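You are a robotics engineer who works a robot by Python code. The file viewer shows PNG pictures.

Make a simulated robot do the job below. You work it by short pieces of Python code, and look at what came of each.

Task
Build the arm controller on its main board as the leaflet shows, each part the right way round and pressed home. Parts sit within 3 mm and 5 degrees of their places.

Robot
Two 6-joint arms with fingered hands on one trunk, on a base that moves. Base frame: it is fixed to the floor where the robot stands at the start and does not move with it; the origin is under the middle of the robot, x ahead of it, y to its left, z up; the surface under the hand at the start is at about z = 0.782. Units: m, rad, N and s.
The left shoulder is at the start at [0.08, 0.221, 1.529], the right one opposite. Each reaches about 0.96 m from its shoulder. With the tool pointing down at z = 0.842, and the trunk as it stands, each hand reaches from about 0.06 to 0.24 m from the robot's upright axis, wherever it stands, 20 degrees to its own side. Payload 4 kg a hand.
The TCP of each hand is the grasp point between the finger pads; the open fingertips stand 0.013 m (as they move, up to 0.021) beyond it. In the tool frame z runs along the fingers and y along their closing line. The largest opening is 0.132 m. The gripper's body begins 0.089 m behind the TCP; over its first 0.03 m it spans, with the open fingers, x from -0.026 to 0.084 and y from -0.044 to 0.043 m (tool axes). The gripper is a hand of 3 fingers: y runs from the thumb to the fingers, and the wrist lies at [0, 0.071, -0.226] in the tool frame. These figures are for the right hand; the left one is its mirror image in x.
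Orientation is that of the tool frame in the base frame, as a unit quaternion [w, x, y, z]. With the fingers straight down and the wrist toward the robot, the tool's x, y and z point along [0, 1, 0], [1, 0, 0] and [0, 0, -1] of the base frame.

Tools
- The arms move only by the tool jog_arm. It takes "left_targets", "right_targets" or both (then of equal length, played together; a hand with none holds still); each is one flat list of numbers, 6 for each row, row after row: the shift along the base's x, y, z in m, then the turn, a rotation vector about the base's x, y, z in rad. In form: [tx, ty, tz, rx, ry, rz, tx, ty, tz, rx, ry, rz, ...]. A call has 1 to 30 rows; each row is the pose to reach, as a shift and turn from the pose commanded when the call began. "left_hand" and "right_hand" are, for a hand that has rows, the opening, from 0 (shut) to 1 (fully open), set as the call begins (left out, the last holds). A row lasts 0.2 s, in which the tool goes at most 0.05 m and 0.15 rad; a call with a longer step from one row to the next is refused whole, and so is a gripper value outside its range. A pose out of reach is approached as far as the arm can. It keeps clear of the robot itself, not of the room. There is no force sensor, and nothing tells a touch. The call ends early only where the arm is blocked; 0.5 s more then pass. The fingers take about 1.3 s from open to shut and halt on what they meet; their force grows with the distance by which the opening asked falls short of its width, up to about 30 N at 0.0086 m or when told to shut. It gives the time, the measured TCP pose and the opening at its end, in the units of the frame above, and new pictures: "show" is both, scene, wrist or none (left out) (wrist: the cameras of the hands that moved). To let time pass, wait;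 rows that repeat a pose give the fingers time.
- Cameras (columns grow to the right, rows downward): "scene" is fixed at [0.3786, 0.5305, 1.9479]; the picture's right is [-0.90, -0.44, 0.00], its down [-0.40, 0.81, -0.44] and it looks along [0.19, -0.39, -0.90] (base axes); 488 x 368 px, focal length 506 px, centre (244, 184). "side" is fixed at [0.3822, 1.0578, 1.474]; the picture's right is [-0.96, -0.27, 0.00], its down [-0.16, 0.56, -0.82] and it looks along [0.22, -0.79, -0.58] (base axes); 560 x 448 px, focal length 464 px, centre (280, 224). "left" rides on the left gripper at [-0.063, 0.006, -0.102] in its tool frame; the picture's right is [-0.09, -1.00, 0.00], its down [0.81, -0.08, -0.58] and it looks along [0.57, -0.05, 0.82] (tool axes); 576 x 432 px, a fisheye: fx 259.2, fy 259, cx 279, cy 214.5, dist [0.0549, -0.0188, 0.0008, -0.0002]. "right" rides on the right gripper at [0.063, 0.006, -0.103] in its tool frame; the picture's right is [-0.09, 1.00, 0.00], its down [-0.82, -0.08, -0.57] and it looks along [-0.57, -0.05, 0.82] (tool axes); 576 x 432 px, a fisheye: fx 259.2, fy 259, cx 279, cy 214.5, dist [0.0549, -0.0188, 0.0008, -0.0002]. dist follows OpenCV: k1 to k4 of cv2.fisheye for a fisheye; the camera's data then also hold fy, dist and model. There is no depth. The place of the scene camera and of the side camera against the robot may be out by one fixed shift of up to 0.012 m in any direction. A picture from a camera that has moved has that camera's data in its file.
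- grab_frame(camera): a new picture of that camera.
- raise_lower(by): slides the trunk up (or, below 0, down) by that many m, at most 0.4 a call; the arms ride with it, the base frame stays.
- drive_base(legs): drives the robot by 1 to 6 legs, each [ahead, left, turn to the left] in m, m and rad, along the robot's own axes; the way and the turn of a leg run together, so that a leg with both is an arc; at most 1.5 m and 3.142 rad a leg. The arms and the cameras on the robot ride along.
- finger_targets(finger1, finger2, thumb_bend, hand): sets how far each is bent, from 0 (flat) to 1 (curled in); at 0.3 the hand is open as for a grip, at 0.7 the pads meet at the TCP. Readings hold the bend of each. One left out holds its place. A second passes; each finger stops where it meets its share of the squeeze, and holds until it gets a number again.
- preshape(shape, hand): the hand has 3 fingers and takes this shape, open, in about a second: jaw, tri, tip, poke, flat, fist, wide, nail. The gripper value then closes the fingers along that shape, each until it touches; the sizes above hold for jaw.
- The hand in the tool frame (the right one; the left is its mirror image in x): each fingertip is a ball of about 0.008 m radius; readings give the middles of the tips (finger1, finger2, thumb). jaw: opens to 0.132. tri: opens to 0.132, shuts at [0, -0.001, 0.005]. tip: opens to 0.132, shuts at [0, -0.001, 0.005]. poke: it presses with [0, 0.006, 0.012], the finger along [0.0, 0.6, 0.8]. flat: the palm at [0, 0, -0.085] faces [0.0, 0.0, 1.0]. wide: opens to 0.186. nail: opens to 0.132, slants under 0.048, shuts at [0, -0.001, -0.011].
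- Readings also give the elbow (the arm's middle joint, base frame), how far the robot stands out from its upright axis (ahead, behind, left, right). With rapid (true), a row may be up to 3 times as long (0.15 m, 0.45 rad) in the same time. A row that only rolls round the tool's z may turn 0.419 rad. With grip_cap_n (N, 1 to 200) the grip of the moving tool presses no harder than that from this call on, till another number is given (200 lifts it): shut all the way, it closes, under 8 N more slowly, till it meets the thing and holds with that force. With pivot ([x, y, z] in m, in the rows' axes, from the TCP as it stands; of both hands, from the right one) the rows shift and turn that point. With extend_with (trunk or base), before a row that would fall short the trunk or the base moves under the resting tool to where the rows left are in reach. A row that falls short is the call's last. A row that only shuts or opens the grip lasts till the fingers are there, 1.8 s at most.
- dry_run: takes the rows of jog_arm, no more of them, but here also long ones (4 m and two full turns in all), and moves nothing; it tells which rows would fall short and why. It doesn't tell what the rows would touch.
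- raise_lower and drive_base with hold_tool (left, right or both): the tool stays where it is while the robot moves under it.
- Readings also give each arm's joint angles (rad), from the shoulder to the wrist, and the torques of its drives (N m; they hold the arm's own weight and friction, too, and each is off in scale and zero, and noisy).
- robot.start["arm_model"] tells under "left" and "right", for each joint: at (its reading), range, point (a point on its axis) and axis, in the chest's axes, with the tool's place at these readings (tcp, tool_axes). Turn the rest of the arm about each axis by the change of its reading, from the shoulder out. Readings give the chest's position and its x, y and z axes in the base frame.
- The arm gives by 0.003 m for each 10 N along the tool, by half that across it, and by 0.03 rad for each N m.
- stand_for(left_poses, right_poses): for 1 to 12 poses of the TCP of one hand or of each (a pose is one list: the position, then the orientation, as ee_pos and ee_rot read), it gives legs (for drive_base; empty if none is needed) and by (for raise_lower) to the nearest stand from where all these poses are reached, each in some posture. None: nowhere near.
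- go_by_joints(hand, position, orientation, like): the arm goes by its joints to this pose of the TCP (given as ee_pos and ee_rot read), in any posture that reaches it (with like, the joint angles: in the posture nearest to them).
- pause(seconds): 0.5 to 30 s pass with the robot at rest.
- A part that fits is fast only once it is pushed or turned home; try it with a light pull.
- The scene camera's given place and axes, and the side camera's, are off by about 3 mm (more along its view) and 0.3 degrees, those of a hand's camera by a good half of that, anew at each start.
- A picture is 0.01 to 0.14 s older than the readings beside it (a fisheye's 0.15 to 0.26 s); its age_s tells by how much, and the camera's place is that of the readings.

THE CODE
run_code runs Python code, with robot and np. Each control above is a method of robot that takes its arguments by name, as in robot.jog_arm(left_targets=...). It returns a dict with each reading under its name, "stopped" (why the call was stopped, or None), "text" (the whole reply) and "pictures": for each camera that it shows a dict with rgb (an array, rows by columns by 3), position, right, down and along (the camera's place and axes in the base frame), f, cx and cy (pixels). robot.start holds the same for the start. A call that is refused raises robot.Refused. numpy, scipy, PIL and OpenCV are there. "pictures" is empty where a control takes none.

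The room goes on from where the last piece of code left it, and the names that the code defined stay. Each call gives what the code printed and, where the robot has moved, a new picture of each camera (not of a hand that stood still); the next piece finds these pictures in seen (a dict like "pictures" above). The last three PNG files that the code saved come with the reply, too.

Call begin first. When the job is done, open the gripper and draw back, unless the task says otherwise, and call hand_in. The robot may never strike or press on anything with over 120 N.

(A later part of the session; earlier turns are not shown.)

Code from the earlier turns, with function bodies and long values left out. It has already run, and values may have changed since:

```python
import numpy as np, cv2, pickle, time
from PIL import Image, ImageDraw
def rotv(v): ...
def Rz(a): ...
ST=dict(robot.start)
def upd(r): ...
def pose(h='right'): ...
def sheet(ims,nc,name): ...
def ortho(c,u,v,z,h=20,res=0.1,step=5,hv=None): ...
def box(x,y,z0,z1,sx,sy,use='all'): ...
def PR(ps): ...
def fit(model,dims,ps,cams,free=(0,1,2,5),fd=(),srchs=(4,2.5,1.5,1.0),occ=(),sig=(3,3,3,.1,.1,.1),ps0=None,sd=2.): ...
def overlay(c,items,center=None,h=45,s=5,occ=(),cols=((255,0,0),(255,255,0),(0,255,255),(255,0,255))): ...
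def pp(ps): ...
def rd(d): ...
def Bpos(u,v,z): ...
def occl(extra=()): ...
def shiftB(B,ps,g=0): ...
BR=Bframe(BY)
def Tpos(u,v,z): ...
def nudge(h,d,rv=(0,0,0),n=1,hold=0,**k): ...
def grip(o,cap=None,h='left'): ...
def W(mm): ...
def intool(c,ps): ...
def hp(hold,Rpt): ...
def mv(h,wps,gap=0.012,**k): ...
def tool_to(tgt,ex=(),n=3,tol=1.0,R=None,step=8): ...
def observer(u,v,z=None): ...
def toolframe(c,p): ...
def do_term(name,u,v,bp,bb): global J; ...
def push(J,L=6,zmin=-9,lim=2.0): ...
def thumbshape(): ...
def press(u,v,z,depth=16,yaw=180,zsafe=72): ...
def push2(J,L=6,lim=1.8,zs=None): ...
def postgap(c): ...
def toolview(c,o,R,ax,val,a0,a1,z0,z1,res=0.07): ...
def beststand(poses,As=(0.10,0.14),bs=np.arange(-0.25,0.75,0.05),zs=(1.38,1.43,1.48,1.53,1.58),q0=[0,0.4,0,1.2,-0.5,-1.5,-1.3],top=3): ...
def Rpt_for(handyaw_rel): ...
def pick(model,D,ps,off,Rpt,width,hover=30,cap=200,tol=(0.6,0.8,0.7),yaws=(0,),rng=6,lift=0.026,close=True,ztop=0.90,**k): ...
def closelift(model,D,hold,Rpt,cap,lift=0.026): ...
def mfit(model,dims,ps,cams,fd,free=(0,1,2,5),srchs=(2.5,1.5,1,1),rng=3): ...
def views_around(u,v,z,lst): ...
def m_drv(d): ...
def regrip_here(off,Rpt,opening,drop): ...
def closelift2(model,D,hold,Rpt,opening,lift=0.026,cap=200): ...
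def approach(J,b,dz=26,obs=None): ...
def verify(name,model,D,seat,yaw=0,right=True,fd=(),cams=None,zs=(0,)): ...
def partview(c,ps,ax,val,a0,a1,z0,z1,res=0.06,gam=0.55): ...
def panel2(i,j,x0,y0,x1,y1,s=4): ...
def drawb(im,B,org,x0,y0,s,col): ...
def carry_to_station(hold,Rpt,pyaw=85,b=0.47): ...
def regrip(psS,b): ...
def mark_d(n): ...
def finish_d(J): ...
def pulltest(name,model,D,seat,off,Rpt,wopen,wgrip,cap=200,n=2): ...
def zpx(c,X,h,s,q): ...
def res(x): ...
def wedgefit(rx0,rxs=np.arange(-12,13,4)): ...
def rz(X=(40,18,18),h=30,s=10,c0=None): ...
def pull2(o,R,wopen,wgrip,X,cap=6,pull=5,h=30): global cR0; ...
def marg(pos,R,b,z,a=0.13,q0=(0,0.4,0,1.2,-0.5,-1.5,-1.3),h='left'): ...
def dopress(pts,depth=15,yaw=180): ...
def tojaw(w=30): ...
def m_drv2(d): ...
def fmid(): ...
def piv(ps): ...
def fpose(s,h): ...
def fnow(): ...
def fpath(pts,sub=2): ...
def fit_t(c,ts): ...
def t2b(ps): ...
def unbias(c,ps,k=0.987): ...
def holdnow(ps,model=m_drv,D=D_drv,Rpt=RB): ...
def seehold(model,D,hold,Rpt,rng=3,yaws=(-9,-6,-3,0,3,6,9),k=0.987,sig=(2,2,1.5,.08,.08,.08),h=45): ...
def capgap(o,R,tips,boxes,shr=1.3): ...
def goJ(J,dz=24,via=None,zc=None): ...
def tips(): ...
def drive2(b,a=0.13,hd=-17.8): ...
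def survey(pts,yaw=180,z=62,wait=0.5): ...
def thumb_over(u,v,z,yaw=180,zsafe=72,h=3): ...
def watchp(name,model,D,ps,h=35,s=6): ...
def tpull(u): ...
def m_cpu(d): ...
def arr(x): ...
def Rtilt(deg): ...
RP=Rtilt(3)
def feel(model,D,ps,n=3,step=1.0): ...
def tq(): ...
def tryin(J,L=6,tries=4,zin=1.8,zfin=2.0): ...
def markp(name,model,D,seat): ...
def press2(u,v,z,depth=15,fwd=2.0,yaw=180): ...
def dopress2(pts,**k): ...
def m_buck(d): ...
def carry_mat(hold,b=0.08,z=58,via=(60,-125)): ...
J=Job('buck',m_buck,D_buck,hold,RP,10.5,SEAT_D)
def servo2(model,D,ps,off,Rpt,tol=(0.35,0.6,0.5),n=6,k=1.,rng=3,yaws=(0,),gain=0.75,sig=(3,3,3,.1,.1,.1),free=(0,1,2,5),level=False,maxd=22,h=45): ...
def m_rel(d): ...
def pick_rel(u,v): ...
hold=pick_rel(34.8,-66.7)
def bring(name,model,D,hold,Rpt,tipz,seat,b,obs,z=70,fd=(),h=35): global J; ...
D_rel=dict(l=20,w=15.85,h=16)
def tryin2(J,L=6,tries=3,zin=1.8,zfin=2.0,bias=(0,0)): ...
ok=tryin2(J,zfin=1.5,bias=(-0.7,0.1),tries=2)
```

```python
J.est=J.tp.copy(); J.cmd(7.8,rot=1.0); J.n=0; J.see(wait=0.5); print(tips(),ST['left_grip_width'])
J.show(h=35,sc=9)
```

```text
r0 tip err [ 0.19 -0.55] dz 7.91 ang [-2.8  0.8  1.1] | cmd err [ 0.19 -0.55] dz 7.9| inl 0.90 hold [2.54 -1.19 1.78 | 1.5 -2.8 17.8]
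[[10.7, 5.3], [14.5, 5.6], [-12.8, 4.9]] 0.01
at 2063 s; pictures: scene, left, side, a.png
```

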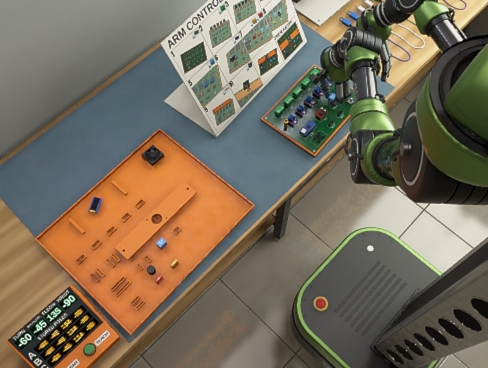

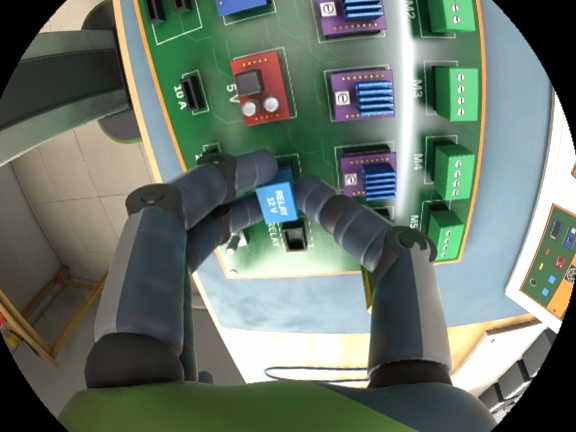

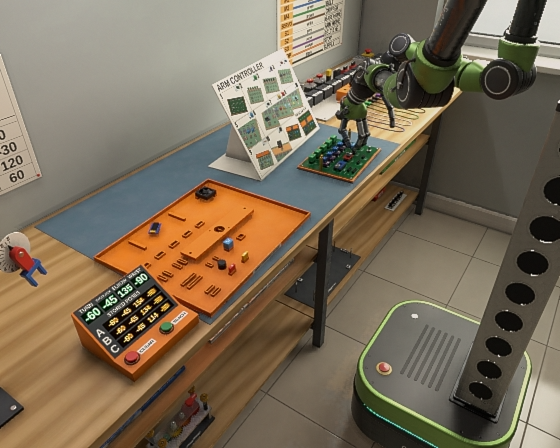

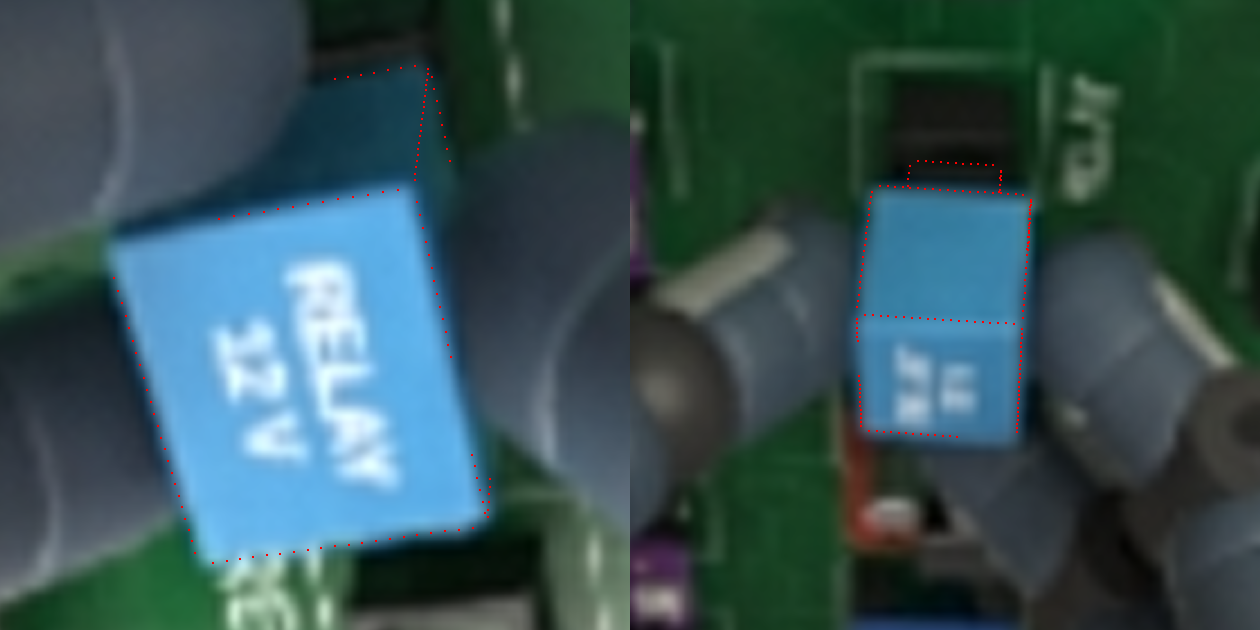

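```python
t0=tq(); J.cmd(3.5,off=(-0.3,0.0),rot=0.6,step=0.8); J.see(free=False); print((tq()-t0).round(1),tips(),ST['left_grip_width'])
J.show(h=35,sc=9)
```

```text
r0 tip err [-0.11  0.07] dz 5.72 ang [0.2 1.5 1.4] | cmd err [-0.3  0. ] dz 3.5| inl 0.87 hold [2.94 -1.68 3.08 | 3.0 -1.6 19.0]
[-2.9 -1.3] [[10.2, 3.9], [14.5, 5.6], [-13.0, 3.8]] 0.0099
at 2065 s; pictures: scene, left, side, a.png
```

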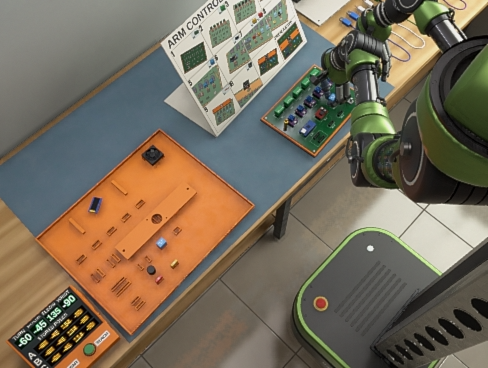

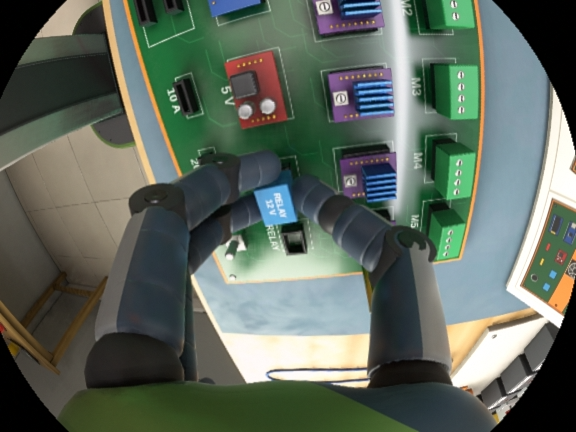

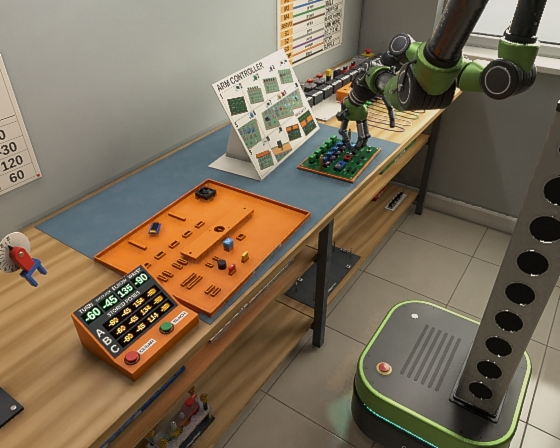

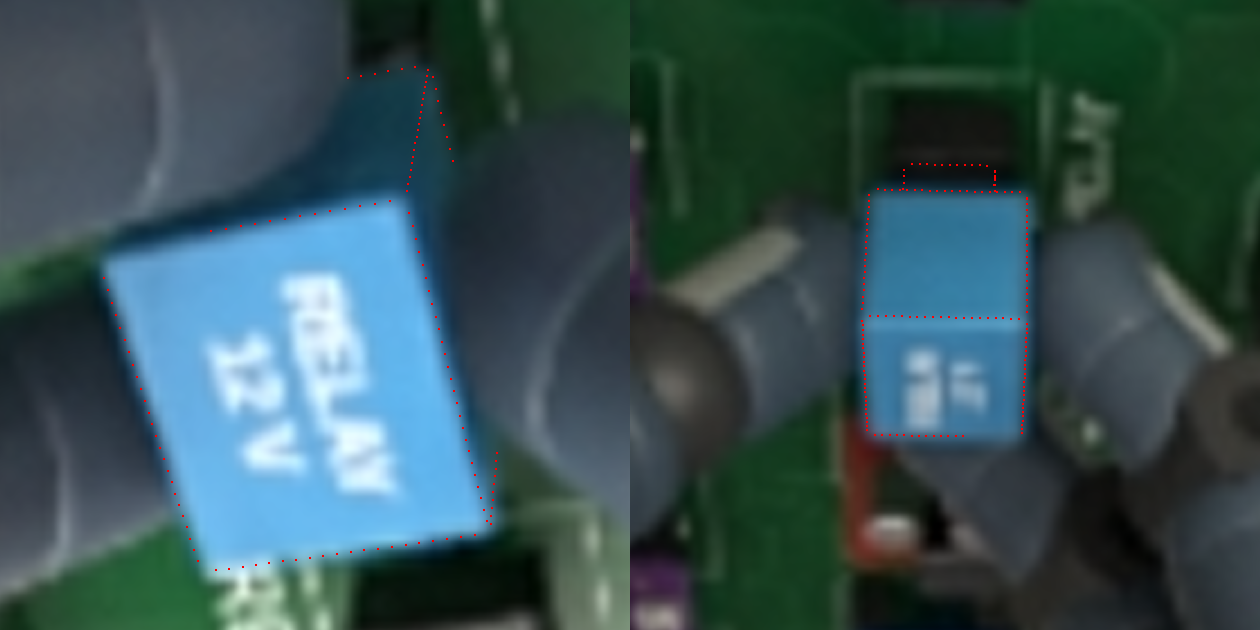

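```python
def ovl(c,items,center,h=20,s=16,gam=0.45,occ=()):
    c2=dict(c,rgb=(255*(c['rgb']/255.)**gam).astype(np.uint8)); return overlay(c2,items,center=np.array(center,float),h=h,s=s,occ=occ,cols=((255,0,0),(255,255,0)))
S1=[box(40,-28.1,0,8,18,13.05)]; S2=[box(80,-28.1,0,8,18,13.05)]
ims=[ovl(J.cr,[(m_rel(D_rel),J.ps),(S1,np.zeros(6))],[47,-28,8]),ovl(J.cr,[([box(0,0,0,1,1,1)],np.zeros(6))],[47,-28,8]),ovl(J.cl,[(m_rel(D_rel),J.ps),(S1,np.zeros(6))],[33,-28,8],h=20),ovl(J.cr,[(S2,np.zeros(6))],[80,-28,6])]
sheet(ims,2,'a.png')
Image.fromarray(ortho(J.cl,80,-28.1,8,h=16,res=0.04)).save('b.png')
```

```text
Traceback (most recent call last):
  File "code188", line 5, in <module>
    ims=[ovl(J.cr,[(m_rel(D_rel),J.ps),(S1,np.zeros(6))],[47,-28,8]),ovl(J.cr,[([box(0,0,0,1,1,1)],np.zeros(6))],[47,-28,8]),ovl(J.cl,[(m_rel(D_rel),J.ps),(S1,np.zeros(6))],[33,-28,8],h=20),ovl(J.cr,[(S2,np.zeros(6))],[80,-28,6])]
                                                                     ~~~^^^^^^^^^^^^^^^^^^^^^^^^^^^^^^^^^^^^^^^^^^^^^^^^^^^^
  File "code188", line 3, in ovl
    c2=dict(c,rgb=(255*(c['rgb']/255.)**gam).astype(np.uint8)); return overlay(c2,items,center=np.array(center,float),h=h,s=s,occ=occ,cols=((255,0,0),(255,255,0)))
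                                                                       ~~~~~~~^^^^^^^^^^^^^^^^^^^^^^^^^^^^^^^^^^^^^^^^^^^^^^^^^^^^^^^^^^^^^^^^^^^^^^^^^^^^^^^^^^^^^
IndexError: arrays used as indices must be of integer (or boolean) type
at 2065 s; pictures: none, as the robot has not moved
```

```python
ims=[ovl(J.cr,[(m_rel(D_rel),J.ps),(S1,np.zeros(6))],[47,-28,8]),ovl(J.cr,[],[47,-28,8]),ovl(J.cl,[(m_rel(D_rel),J.ps),(S1,np.zeros(6))],[33,-28,8],h=20),ovl(J.cl,[(S2,np.zeros(6))],[80,-28,6])]
sheet(ims,2,'a.png')
```

```text
at 2065 s; pictures: a.png
```

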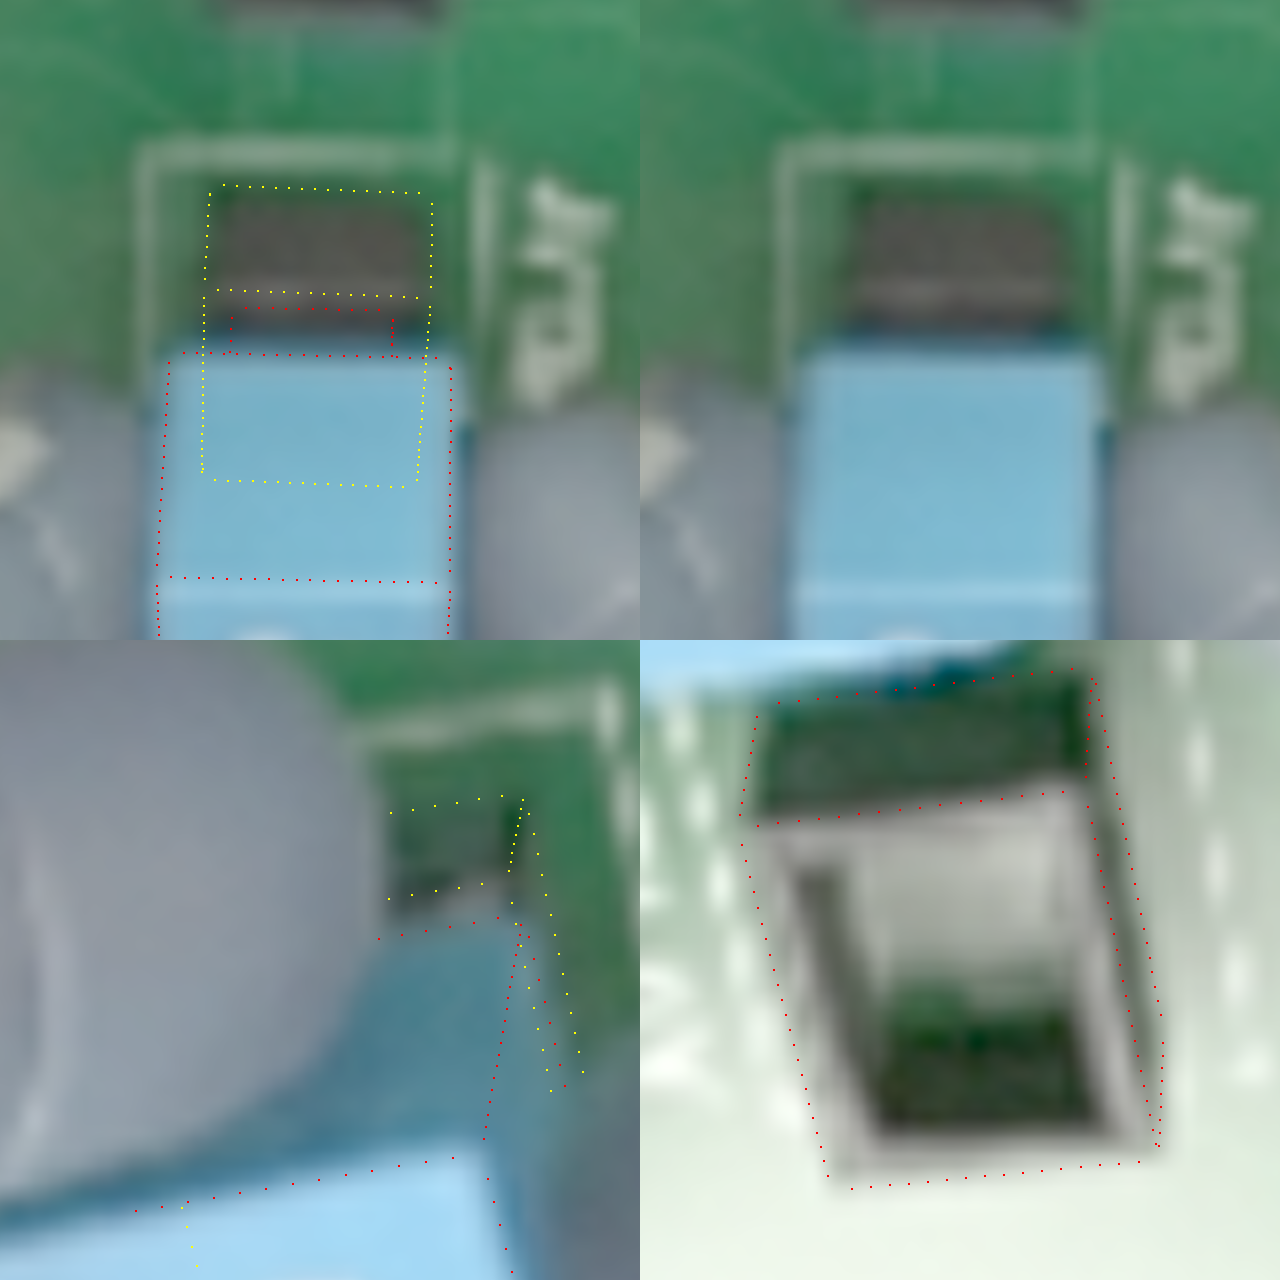

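```python
nudge('left',[0,0,0.001]); grip(W(23),9); upd(robot.pause(seconds=1.0)); print(tips())
ps,cams=verify('r0',m_rel,D_rel,24.0,zs=(0,3,5.5))
sheet([overlay(c,[(m_rel(D_rel),ps)],h=35,s=9) for c in cams],2,'a.png')
```

```text
[[18.8, 5.6], [18.6, 5.2], [-21.0, 4.3]]
VERIFY r0 off [3.12 0.32 5.57 | 0.2 7.2 1.7] {'n': 317, 'inl': 0.81, 'med': 0.2} sc 0.72
at 2069 s; pictures: scene, left, side, a.png
```

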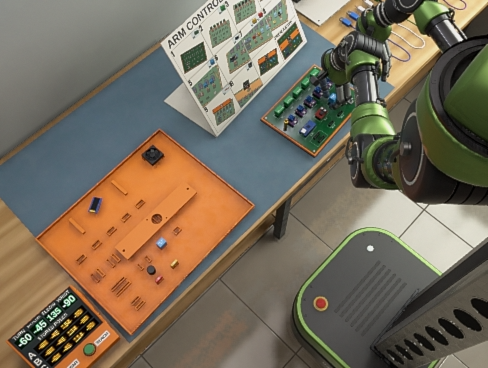

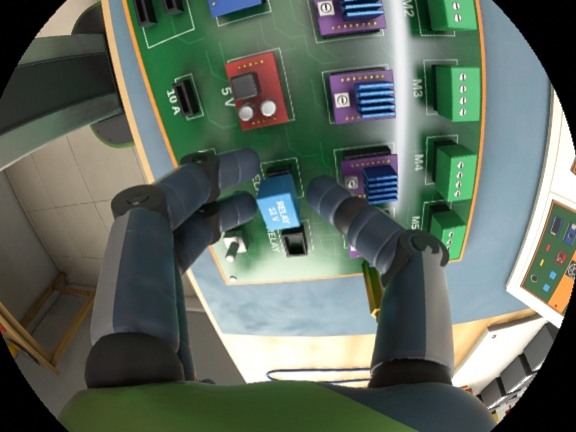

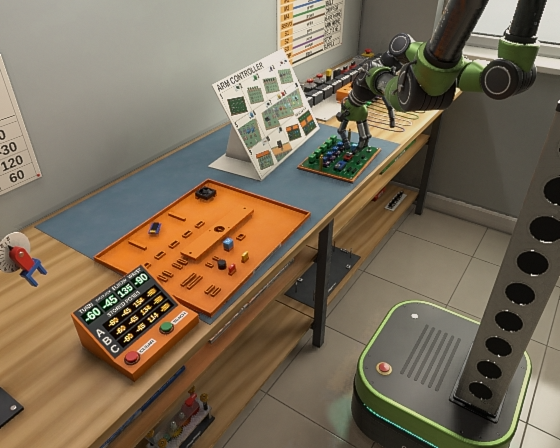

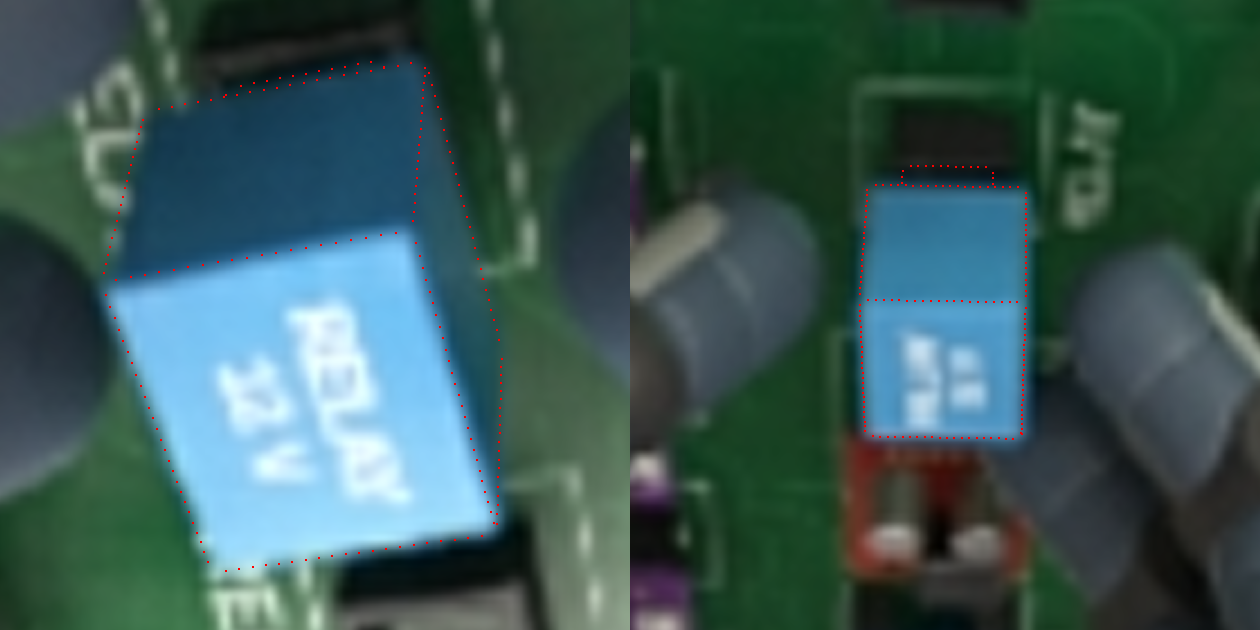

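```python
grip(W(28),200); nudge('left',[0,0,0.022],n=5)
R=Rz(ps[5])@RP.T; gc=ps[:3]+PR(ps)@[0,0,-5.5]; o=gc+[0,0,5.5]-R@np.array([-0.7,-0.5,-1.0])
mv('left',[(Bpos(*(o+[0,0,22])),BR@R)])
ex=shiftB(m_rel(D_rel),ps,1.5)
tool_to(o+[0,0,18],ex,n=3,R=R,tol=0.5); tool_to(o,ex,n=4,R=R,tol=0.4,step=4)
ps2,cams=verify('r0',m_rel,D_rel,24.0,zs=(3,5.5)); ps2,d,inf=fit(m_rel,D_rel,ps,cams,free=(0,1,2,3,4,5),occ=occl(),srchs=(2,1.3,1)); print(pp(ps2),inf)
hold=intool(cams[0],ps2); print(hp(hold,RP),hold[0]+hold[1]@[0,0,-5.5])
sheet([overlay(c,[(m_rel(D_rel),ps2)],h=35,s=9) for c in cams],2,'a.png')
```

```text
VERIFY r0 off [3.03 0.40 5.58 | -1.6 7.5 2.2] {'n': 323, 'inl': 0.85, 'med': 0.19} sc 0.77 
[43.04 -27.69 29.57 | -1.6 7.5 2.3] {'n': 324, 'inl': 0.85, 'med': 0.18}
[-0.25 0.42 1.02 | -1.4 7.3 0.4] [-0.9437 -0.5098  4.4141]
at 2078 s; pictures: scene, left, side, a.png
```

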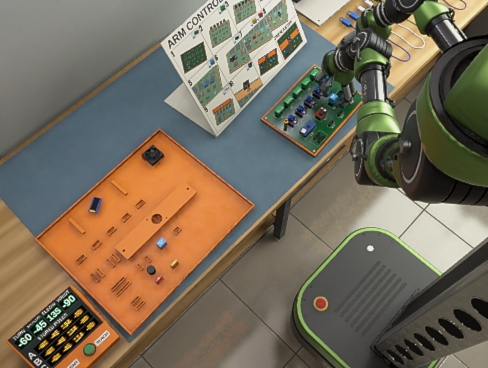

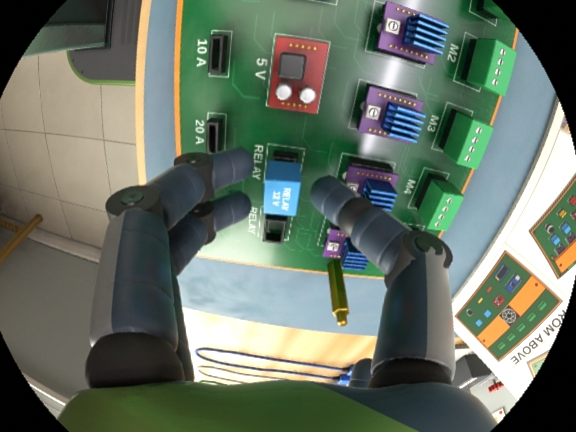

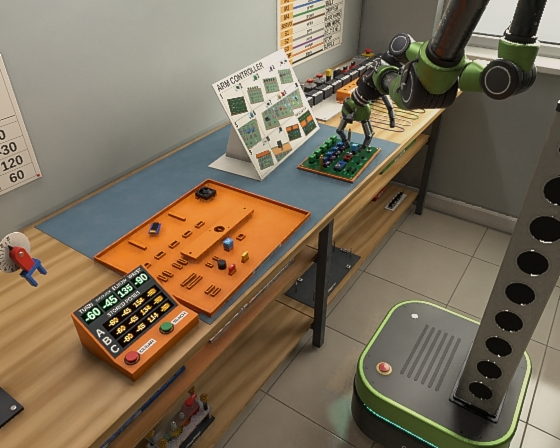

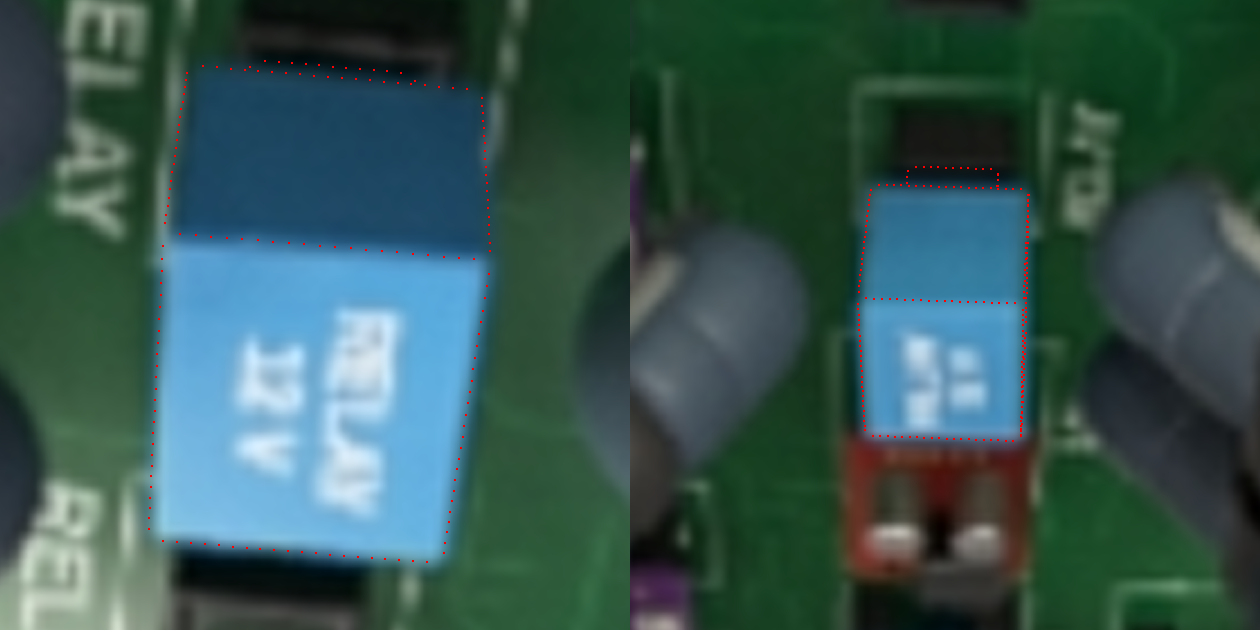

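```python
grip(W(9.5),200); upd(robot.pause(seconds=0.5)); print(tips(),ST['left_grip_width'])
nudge('left',[0,0,0.004],n=3)
J.hold=hold; J.est=None; J.n=0; J.see()
J.cmd(9.5,rot=0.95); J.n=0; J.see()
J.cmd(8,rot=0.7); J.see(); J.show(h=35,sc=9)
```

```text
[[14.2, 3.8], [13.1, 5.0], [-14.2, 2.6]] 0.0144
  r0 tip err [ 0.23 -0.94] dz 10.85 ang [1.6 7.7 3.4] | cmd err [ 0.23 -0.94] dz 11.1| inl 0.85 hold [-0.27 -0.24 1.85 | 1.9 7.4 1.5]
  r0 tip err [-0.08 -0.04] dz 9.95 ang [-0.1  0.4  0.5] | cmd err [-0.08 -0.04] dz 10.0| inl 0.84 hold [-0.20 -0.08 1.93 | 1.7 7.4 1.6]
  r0 tip err [-1.29  0.3 ] dz 7.94 ang [ 1.4  2.7 -1.1] | cmd err [-0.65  0.15] dz 8.0| inl 0.88 hold [0.04 -0.07 1.88 | 2.7 10.0 0.4]
at 2084 s; pictures: scene, left, side, a.png
```

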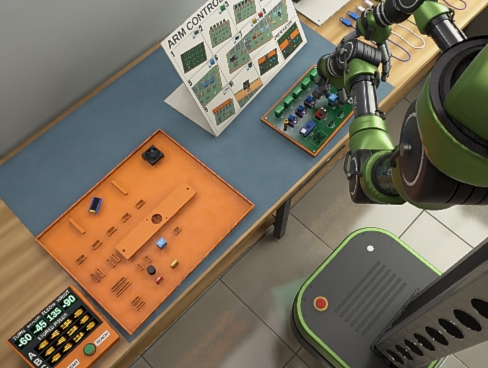

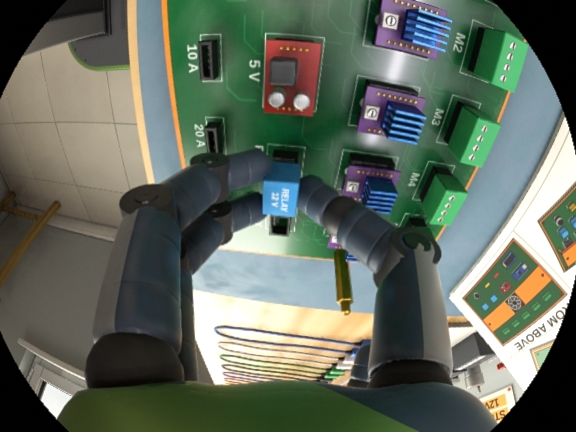

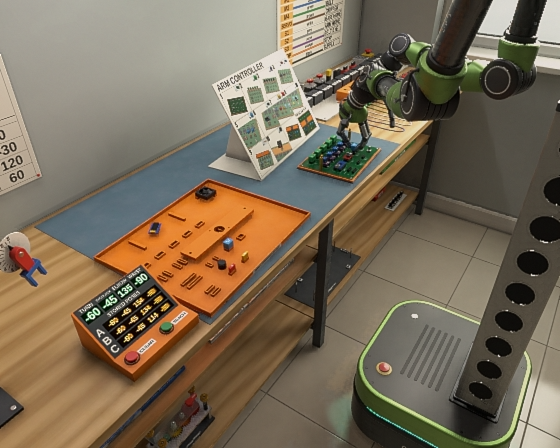

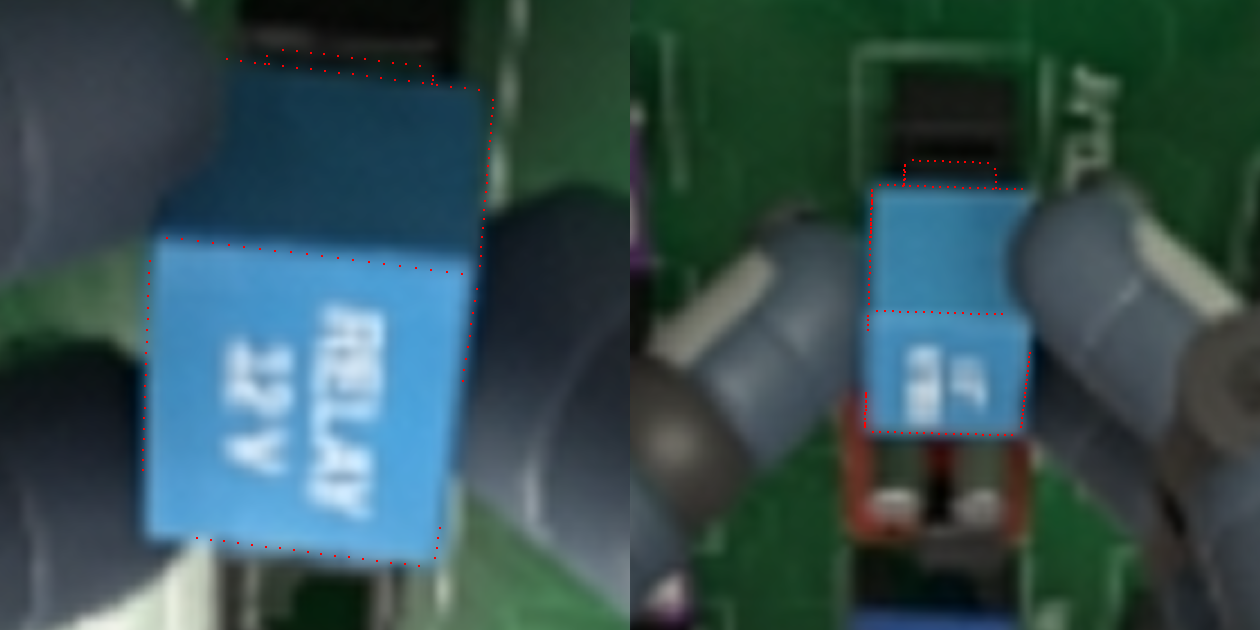

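```python
Rh=RP@rotv(np.radians([1.8,7.4,1.0])); print(hp((J.hold[0],Rh),RP))
J.hold=(J.hold[0],Rh); J.kw=dict(sig=(2,2,2,.015,.003,.03)); J.est=None; J.n=0; J.see()
J.cmd(8.5,rot=0.6); J.see()
J.cmd(7.5,off=(0.1,0),rot=0.3); J.see(); t0=tq()
for z in(4,0.5,-3):
    J.cmd(z,off=(0.0,0),step=0.8); J.see(free=False); print('   dtq',(tq()-t0).round(1),tips())
    if np.abs(J.err).max()>0.9 or np.abs(J.ang).max()>4 or J.dz<2: break
J.show(h=35,sc=9)
```

```text
[0.04 -0.07 1.88 | 1.9 7.4 1.0]
  r0 tip err [-0.31  0.18] dz 7.90 ang [-0.2 -0.1 -0.2] | cmd err [-0.31  0.18] dz 7.9| inl 0.84 hold [-0.26 0.30 2.03 | 1.7 7.4 1.4]
  r0 tip err [-0.04  0.27] dz 8.25 ang [-0.3 -0.1  0.1] | cmd err [-0.02  0.13] dz 8.4| inl 0.88 hold [-0.25 0.30 2.00 | 1.6 7.4 1.7]
  r0 tip err [0.88 0.28] dz 7.70 ang [-0.1  0.3  0.1] | cmd err [0.36 0.09] dz 7.6| inl 0.86 hold [-0.26 0.32 1.95 | 1.5 7.4 1.8]
  r0 tip err [ 0.51 -0.16] dz 6.03 ang [-5.6  0.2  0.1] | cmd err [0. 0.] dz 4.0| inl 0.83 hold [-0.58 1.58 2.24 | -4.0 7.4 2.0]
   dtq [-1.3 -2. ] [[12.5, 4.3], [11.6, 4.0], [-15.7, 3.9]]
at 2089 s; pictures: scene, side, a.png
```

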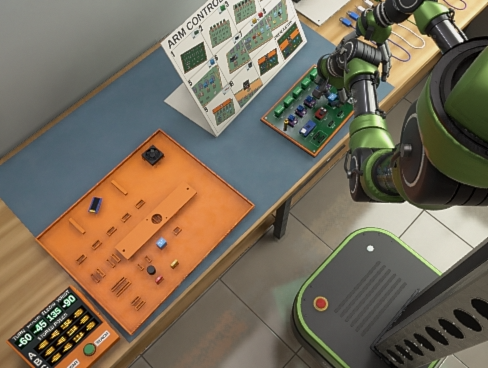

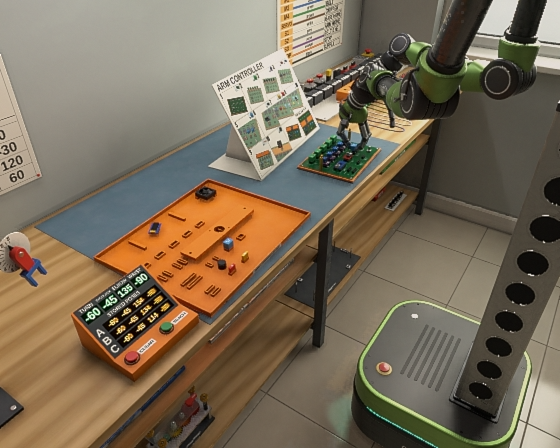

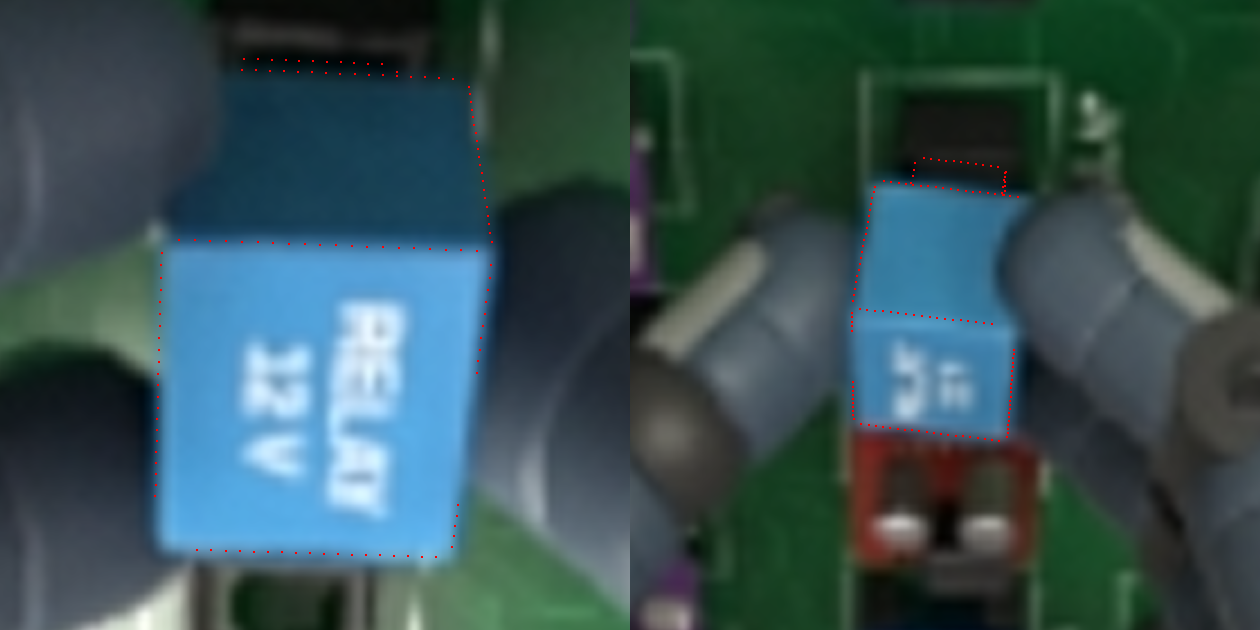

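```python
def hop(J,L=6,tries=4,aim=(0,0),zfin=2.0,nal=6,tol=0.25):
    aim=np.array(aim,float)
    def rel(d,rv=(0,0,0),n=1):
        o,R=toolframe(J.cl,J.cl['raw']); arm=J.tp-o; rv=np.array(rv,float); dt=np.array(d)-(rotv(rv)@arm-arm); nudge('left',BR@dt/1000,BR@rv,n)
    for t in range(tries):
        for i in range(nal):
            e=J.err-aim; okA=np.abs(J.ang[:2]).max()<1.6 and abs(J.ang[2])<0.9
            if np.abs(e).max()<tol and okA and L+0.35<J.dz<L+1.7: break
            rel(np.r_[-0.75*e,0.8*(L+1.0-J.dz)],(0,0,0) if okA else -0.8*np.radians(J.ang),2); J.see(free=False)
        t0=tq(); dn=J.dz-L+1.5; rel([0,0,-dn],n=3); J.see(free=False); print('  hop',t,'dtq',(tq()-t0).round(1),tips())
        if J.dz<L-0.75 and np.abs(J.ang).max()<4:
            rel([0,0,-(J.dz-zfin)],n=5); J.see(free=False); print('  in? dtq',(tq()-t0).round(1),tips())
            if J.dz<L-2.0: return True
            rel([0,0,J.dz-zfin+2.5],n=3)
        else: rel([0,0,2.5],n=2)
        J.see(free=False)
        if np.abs(J.ang).max()>8: return False
    return False
J.kw=dict(sig=(2,2,2,.04,.004,.03))
nudge('left',[0,0,0.0035],n=3); J.see(free=False)
ok=hop(J,aim=(0.1,0.15),tries=3); print(ok); J.show(h=35,sc=9)
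```

```text
r0 tip err [ 0.78 -0.22] dz 5.91 ang [-5.6 -0.6  0.2] | cmd err [0. 0.] dz 4.0| inl 0.89 hold [-0.46 1.62 1.62 | -3.9 6.5 2.2]
  r0 tip err [0.85 0.21] dz 7.90 ang [-0.7 -0.5 -0.2] | cmd err [0. 0.] dz 4.0| inl 0.89 hold [-0.33 1.66 1.58 | -3.4 6.5 2.2]
  r0 tip err [0.37 0.23] dz 7.47 ang [ 0.3 -0.5 -0.5] | cmd err [0. 0.] dz 4.0| inl 0.85 hold [-0.32 1.67 1.64 | -2.5 6.4 1.9]
  r0 tip err [-0.08  0.11] dz 7.02 ang [ 1.1 -0.6 -0.2] | cmd err [0. 0.] dz 4.0| inl 0.88 hold [-0.33 1.42 1.65 | -1.7 6.4 2.1]
  r0 tip err [-0.14  0.09] dz 5.91 ang [ 0.4 -0.6 -0.7] | cmd err [0. 0.] dz 4.0| inl 0.90 hold [-0.30 1.30 1.99 | -2.4 6.4 1.7]
  hop 0 dtq [-1.  -0.5] [[13.1, 3.8], [11.6, 4.0], [-15.2, 3.1]]
  r0 tip err [-0.73  0.06] dz 6.74 ang [ 1.5 -0.6 -0. ] | cmd err [0. 0.] dz 4.0| inl 0.84 hold [-0.30 1.26 1.73 | -1.3 6.4 2.3]
  r0 tip err [-0.34  0.34] dz 6.70 ang [ 2.8 -0.5 -1. ] | cmd err [0. 0.] dz 4.0| inl 0.83 hold [-0.39 1.26 1.63 | -0.1 6.4 1.2]
  r0 tip err [ 0.78 -0.29] dz 7.38 ang [-1.3 -0.1 -0. ] | cmd err [0. 0.] dz 4.0| inl 0.86 hold [-0.19 1.22 1.69 | -2.2 6.4 1.5]
  r0 tip err [-0.35  0.01] dz 6.94 ang [-1.  -0.2  0.5] | cmd err [0. 0.] dz 4.0| inl 0.88 hold [-0.28 1.19 1.77 | -1.8 6.4 1.9]
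  r0 tip err [-0.36  0.06] dz 6.93 ang [-0.9 -0.2  0.6] | cmd err [0. 0.] dz 4.0| inl 0.84 hold [-0.27 1.19 1.75 | -1.7 6.4 2.1]
  r0 tip err [1.09 0.06] dz 7.01 ang [-1.1 -0.1  0.6] | cmd err [0. 0.] dz 4.0| inl 0.79 hold [-0.26 1.17 1.67 | -1.8 6.4 2.1]
  r0 tip err [1.04 0.08] dz 7.02 ang [-1.  -0.2  0.6] | cmd err [0. 0.] dz 4.0| inl 0.81 hold [-0.23 1.17 1.67 | -1.8 6.4 2.0]
  r0 tip err [0.31 0.1 ] dz 5.87 ang [-1.4 -0.2  0.5] | cmd err [0. 0.] dz 4.0| inl 0.90 hold [-0.31 1.01 2.08 | -2.2 6.4 2.0]
  hop 1 dtq [-1.3 -1.5] [[13.1, 4.0], [11.6, 4.0], [-13.5, 3.5]]
  r0 tip err [0.12 0.19] dz 5.89 ang [-1.4 -0.2  0.3] | cmd err [0. 0.] dz 4.0| inl 0.86 hold [-0.27 1.02 1.83 | -2.1 6.4 1.8]
  r0 tip err [0.04 0.36] dz 7.24 ang [-0.5 -0.2  0.4] | cmd err [0. 0.] dz 4.0| inl 0.84 hold [-0.41 1.04 1.66 | -1.2 6.4 1.8]
  r0 tip err [0.07 0.39] dz 6.22 ang [-0.5 -0.2  0.4] | cmd err [0. 0.] dz 4.0| inl 0.82 hold [-0.26 0.98 1.82 | -1.3 6.4 1.9]
  hop 2 dtq [-1.3 -0.9] [[13.8, 4.4], [11.6, 4.0], [-13.9, 3.0]]
  r0 tip err [-0.42  0.38] dz 6.97 ang [-1.1 -0.2  0.3] | cmd err [0. 0.] dz 4.0| inl 0.85 hold [-0.39 1.04 1.74 | -1.9 6.4 1.7]
False
at 2111 s; pictures: scene, side, a.png
```

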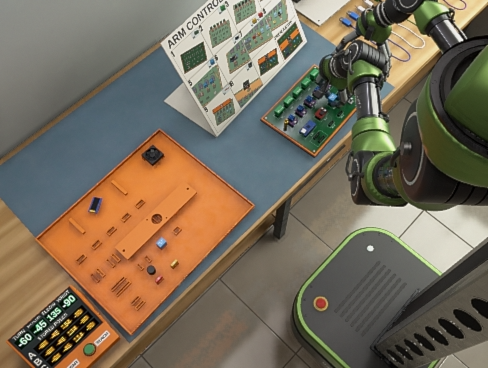

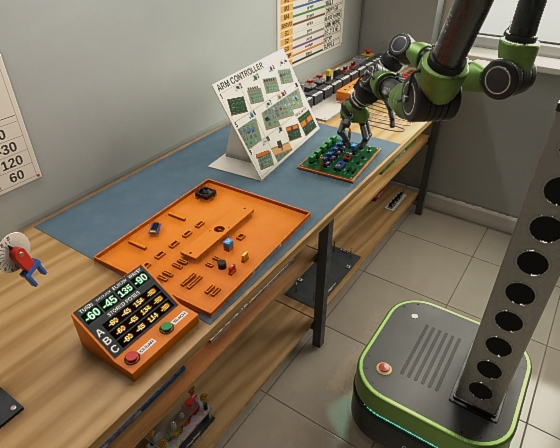

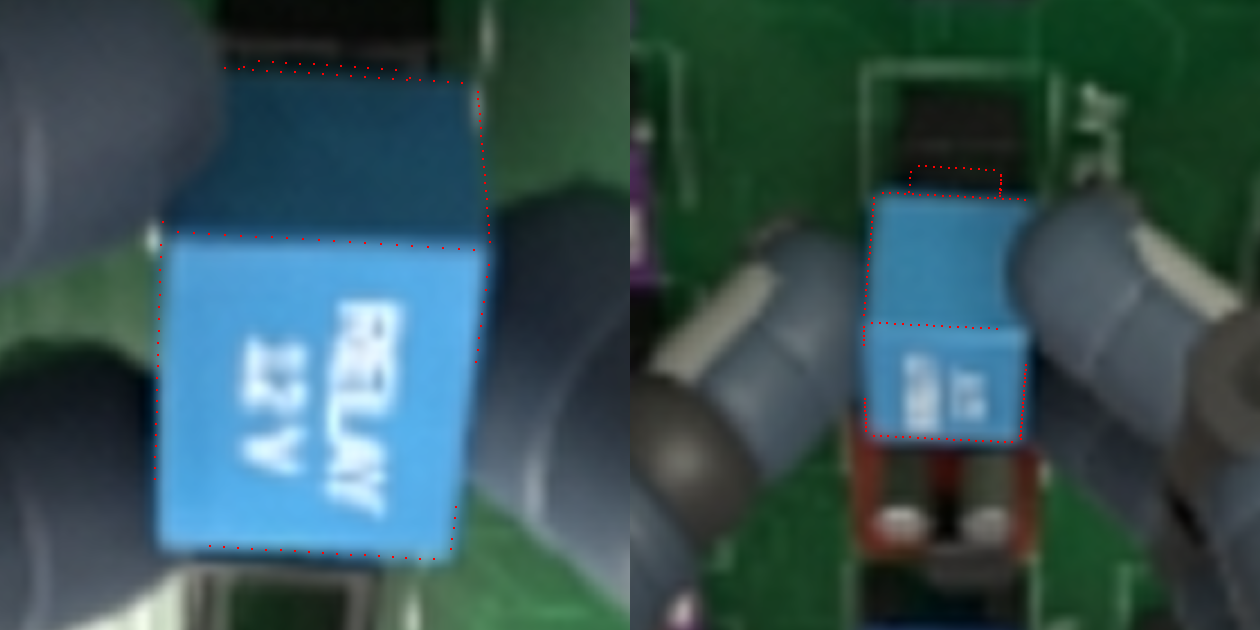

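```python
def relJ(J,d,rv=(0,0,0),n=1):
    o,R=toolframe(J.cl,J.cl['raw']); arm=J.tp-o; rv=np.array(rv,float); dt=np.array(d,float)-(rotv(rv)@arm-arm); return nudge('left',BR@dt/1000,BR@rv,n)
def centre(J,L=6,aim=(0,0),nal=6,tol=0.3):
    for i in range(nal):
        e=J.err-np.array(aim); okA=np.abs(J.ang[:2]).max()<1.6 and abs(J.ang[2])<1.0
        if np.abs(e).max()<tol and okA and L+0.2<J.dz<L+1.8: return True
        relJ(J,np.r_[-0.6*e,0.8*(L+1.0-J.dz)],(0,0,0) if okA else -0.8*np.radians(J.ang),2); J.see(free=False)
def shove(J,L=6,nmax=6,step=2.0,zgoal=2.0,lever=17):
    t0=tq(); tot=0
    for i in range(nmax):
        lean=np.radians(np.array([J.ang[1],-J.ang[0]]))*lever if i else np.zeros(2)
        d=step+(J.dz-L if i==0 else 0); relJ(J,np.r_[-0.7*lean,-d],n=4); tot+=d; J.see(free=False); print('  push %.1f dtq'%tot,(tq()-t0).round(1),tips())
        if J.dz<zgoal or np.abs(J.err).max()>1.3 or np.abs(J.ang).max()>7: break
    return tot
centre(J,aim=(0.05,0.1)); tot=shove(J,nmax=4); J.show(h=35,sc=9)
```

```text
r0 tip err [-0.15  1.07] dz 8.30 ang [-0.5 -0.2  0.4] | cmd err [0. 0.] dz 4.0| inl 0.86 hold [-0.30 1.04 1.81 | -1.3 6.4 1.8]
  r0 tip err [-0.06  0.36] dz 7.23 ang [-0.3 -0.1  0.6] | cmd err [0. 0.] dz 4.0| inl 0.85 hold [-0.36 1.00 1.75 | -1.0 6.4 2.0]
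  r0 tip err [0.37 0.16] dz 5.52 ang [-0.8 -0.2  0.6] | cmd err [0. 0.] dz 4.0| inl 0.83 hold [-0.29 1.01 2.21 | -1.6 6.4 2.0]
  push 3.2 dtq [-1.2 -1.8] [[12.9, 3.4], [11.6, 4.0], [-14.8, 3.1]]
  r0 tip err [ 0.53 -0.14] dz 5.34 ang [-1.7 -0.1  0.5] | cmd err [0. 0.] dz 4.0| inl 0.82 hold [-0.31 0.96 2.36 | -2.5 6.5 2.0]
  push 5.2 dtq [-1.4 -2.1] [[13.5, 3.7], [11.6, 4.0], [-14.8, 3.1]]
  r0 tip err [ 0.29 -0.64] dz 4.80 ang [-2.8 -0.3  0.8] | cmd err [0. 0.] dz 4.0| inl 0.81 hold [-0.39 0.89 2.82 | -3.7 6.5 2.4]
  push 7.2 dtq [-3.5 -3.1] [[13.5, 3.7], [11.6, 4.0], [-14.8, 3.1]]
  r0 tip err [ 0.53 -0.6 ] dz 4.14 ang [-2.  -0.2  0.2] | cmd err [0. 0.] dz 4.0| inl 0.72 hold [-0.26 0.94 2.71 | -3.0 6.6 1.7]
  push 9.2 dtq [-3.6 -3.9] [[12.8, 4.2], [11.6, 4.0], [-14.8, 3.1]]
at 2119 s; pictures: scene, left, side, a.png
```

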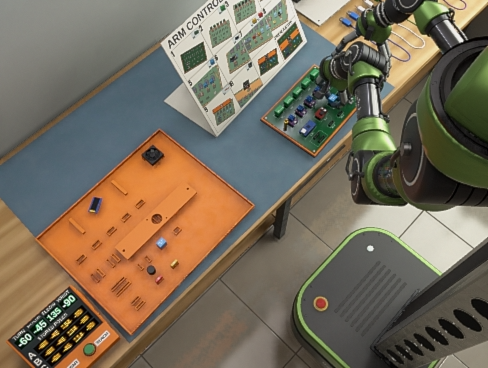

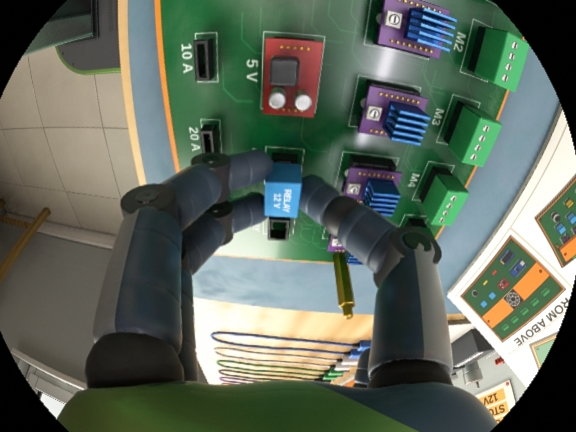

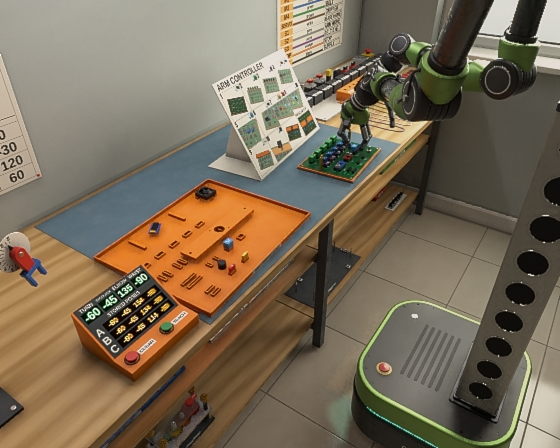

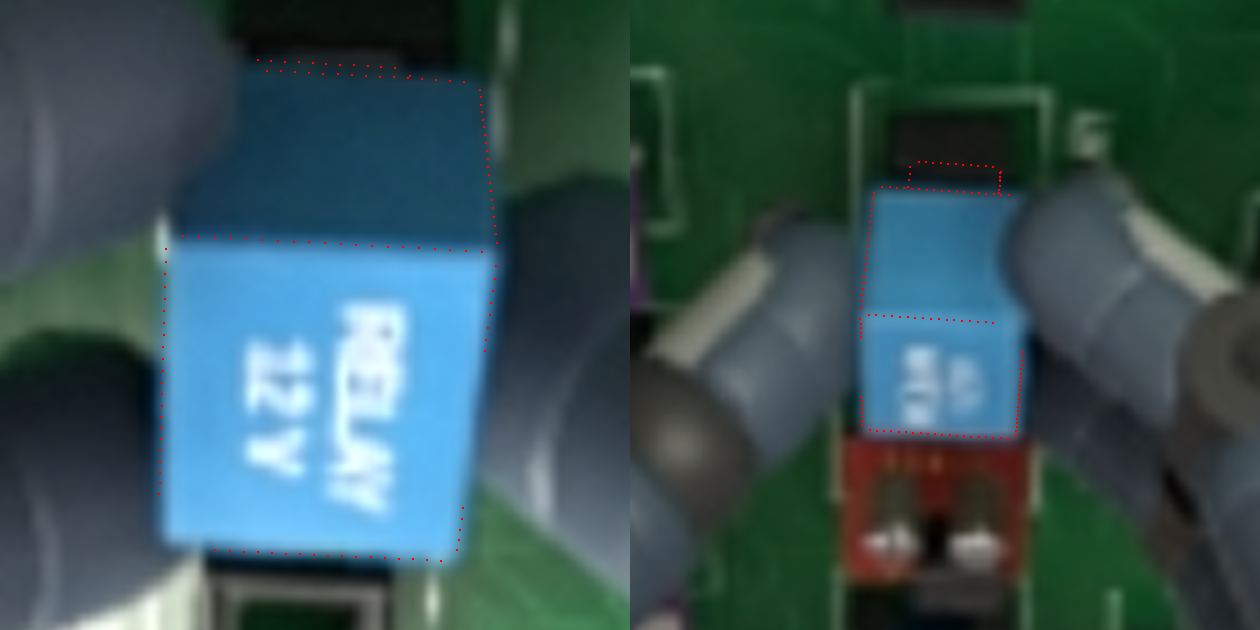

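```python
def shove2(J,nmax=4,step=2.0,zgoal=1.5,lever=17):
    t0=tq(); tot=0
    for i in range(nmax):
        lean=np.radians(np.array([J.ang[1],-J.ang[0]]))*lever
        relJ(J,np.r_[-0.7*lean,-step],n=4); tot+=step; J.see(free=False); print('  push %.1f dtq'%tot,(tq()-t0).round(1),tips())
        if J.dz<zgoal or np.abs(J.err).max()>1.4 or np.abs(J.ang).max()>7: break
    return tot
tot+=shove2(J); print(tot); J.show(h=35,sc=9)
```

```text
r0 tip err [ 0.02 -0.47] dz 3.52 ang [-1.7  0.8  0.1] | cmd err [0. 0.] dz 4.0| inl 0.82 hold [-0.36 0.94 3.07 | -2.6 7.4 1.6]
  push 2.0 dtq [-1.8 -0.3] [[12.8, 4.2], [11.6, 4.0], [-14.8, 3.1]]
  r0 tip err [-0.07 -0.54] dz 0.79 ang [-1.3  0.8  0.4] | cmd err [0. 0.] dz 4.0| inl 0.81 hold [-0.40 0.94 3.20 | -2.1 7.4 1.9]
  push 4.0 dtq [-2.2 -0.9] [[12.8, 4.2], [11.6, 4.0], [-14.8, 3.1]]
13.228758683580597
at 2122 s; pictures: scene, left, side, a.png
```

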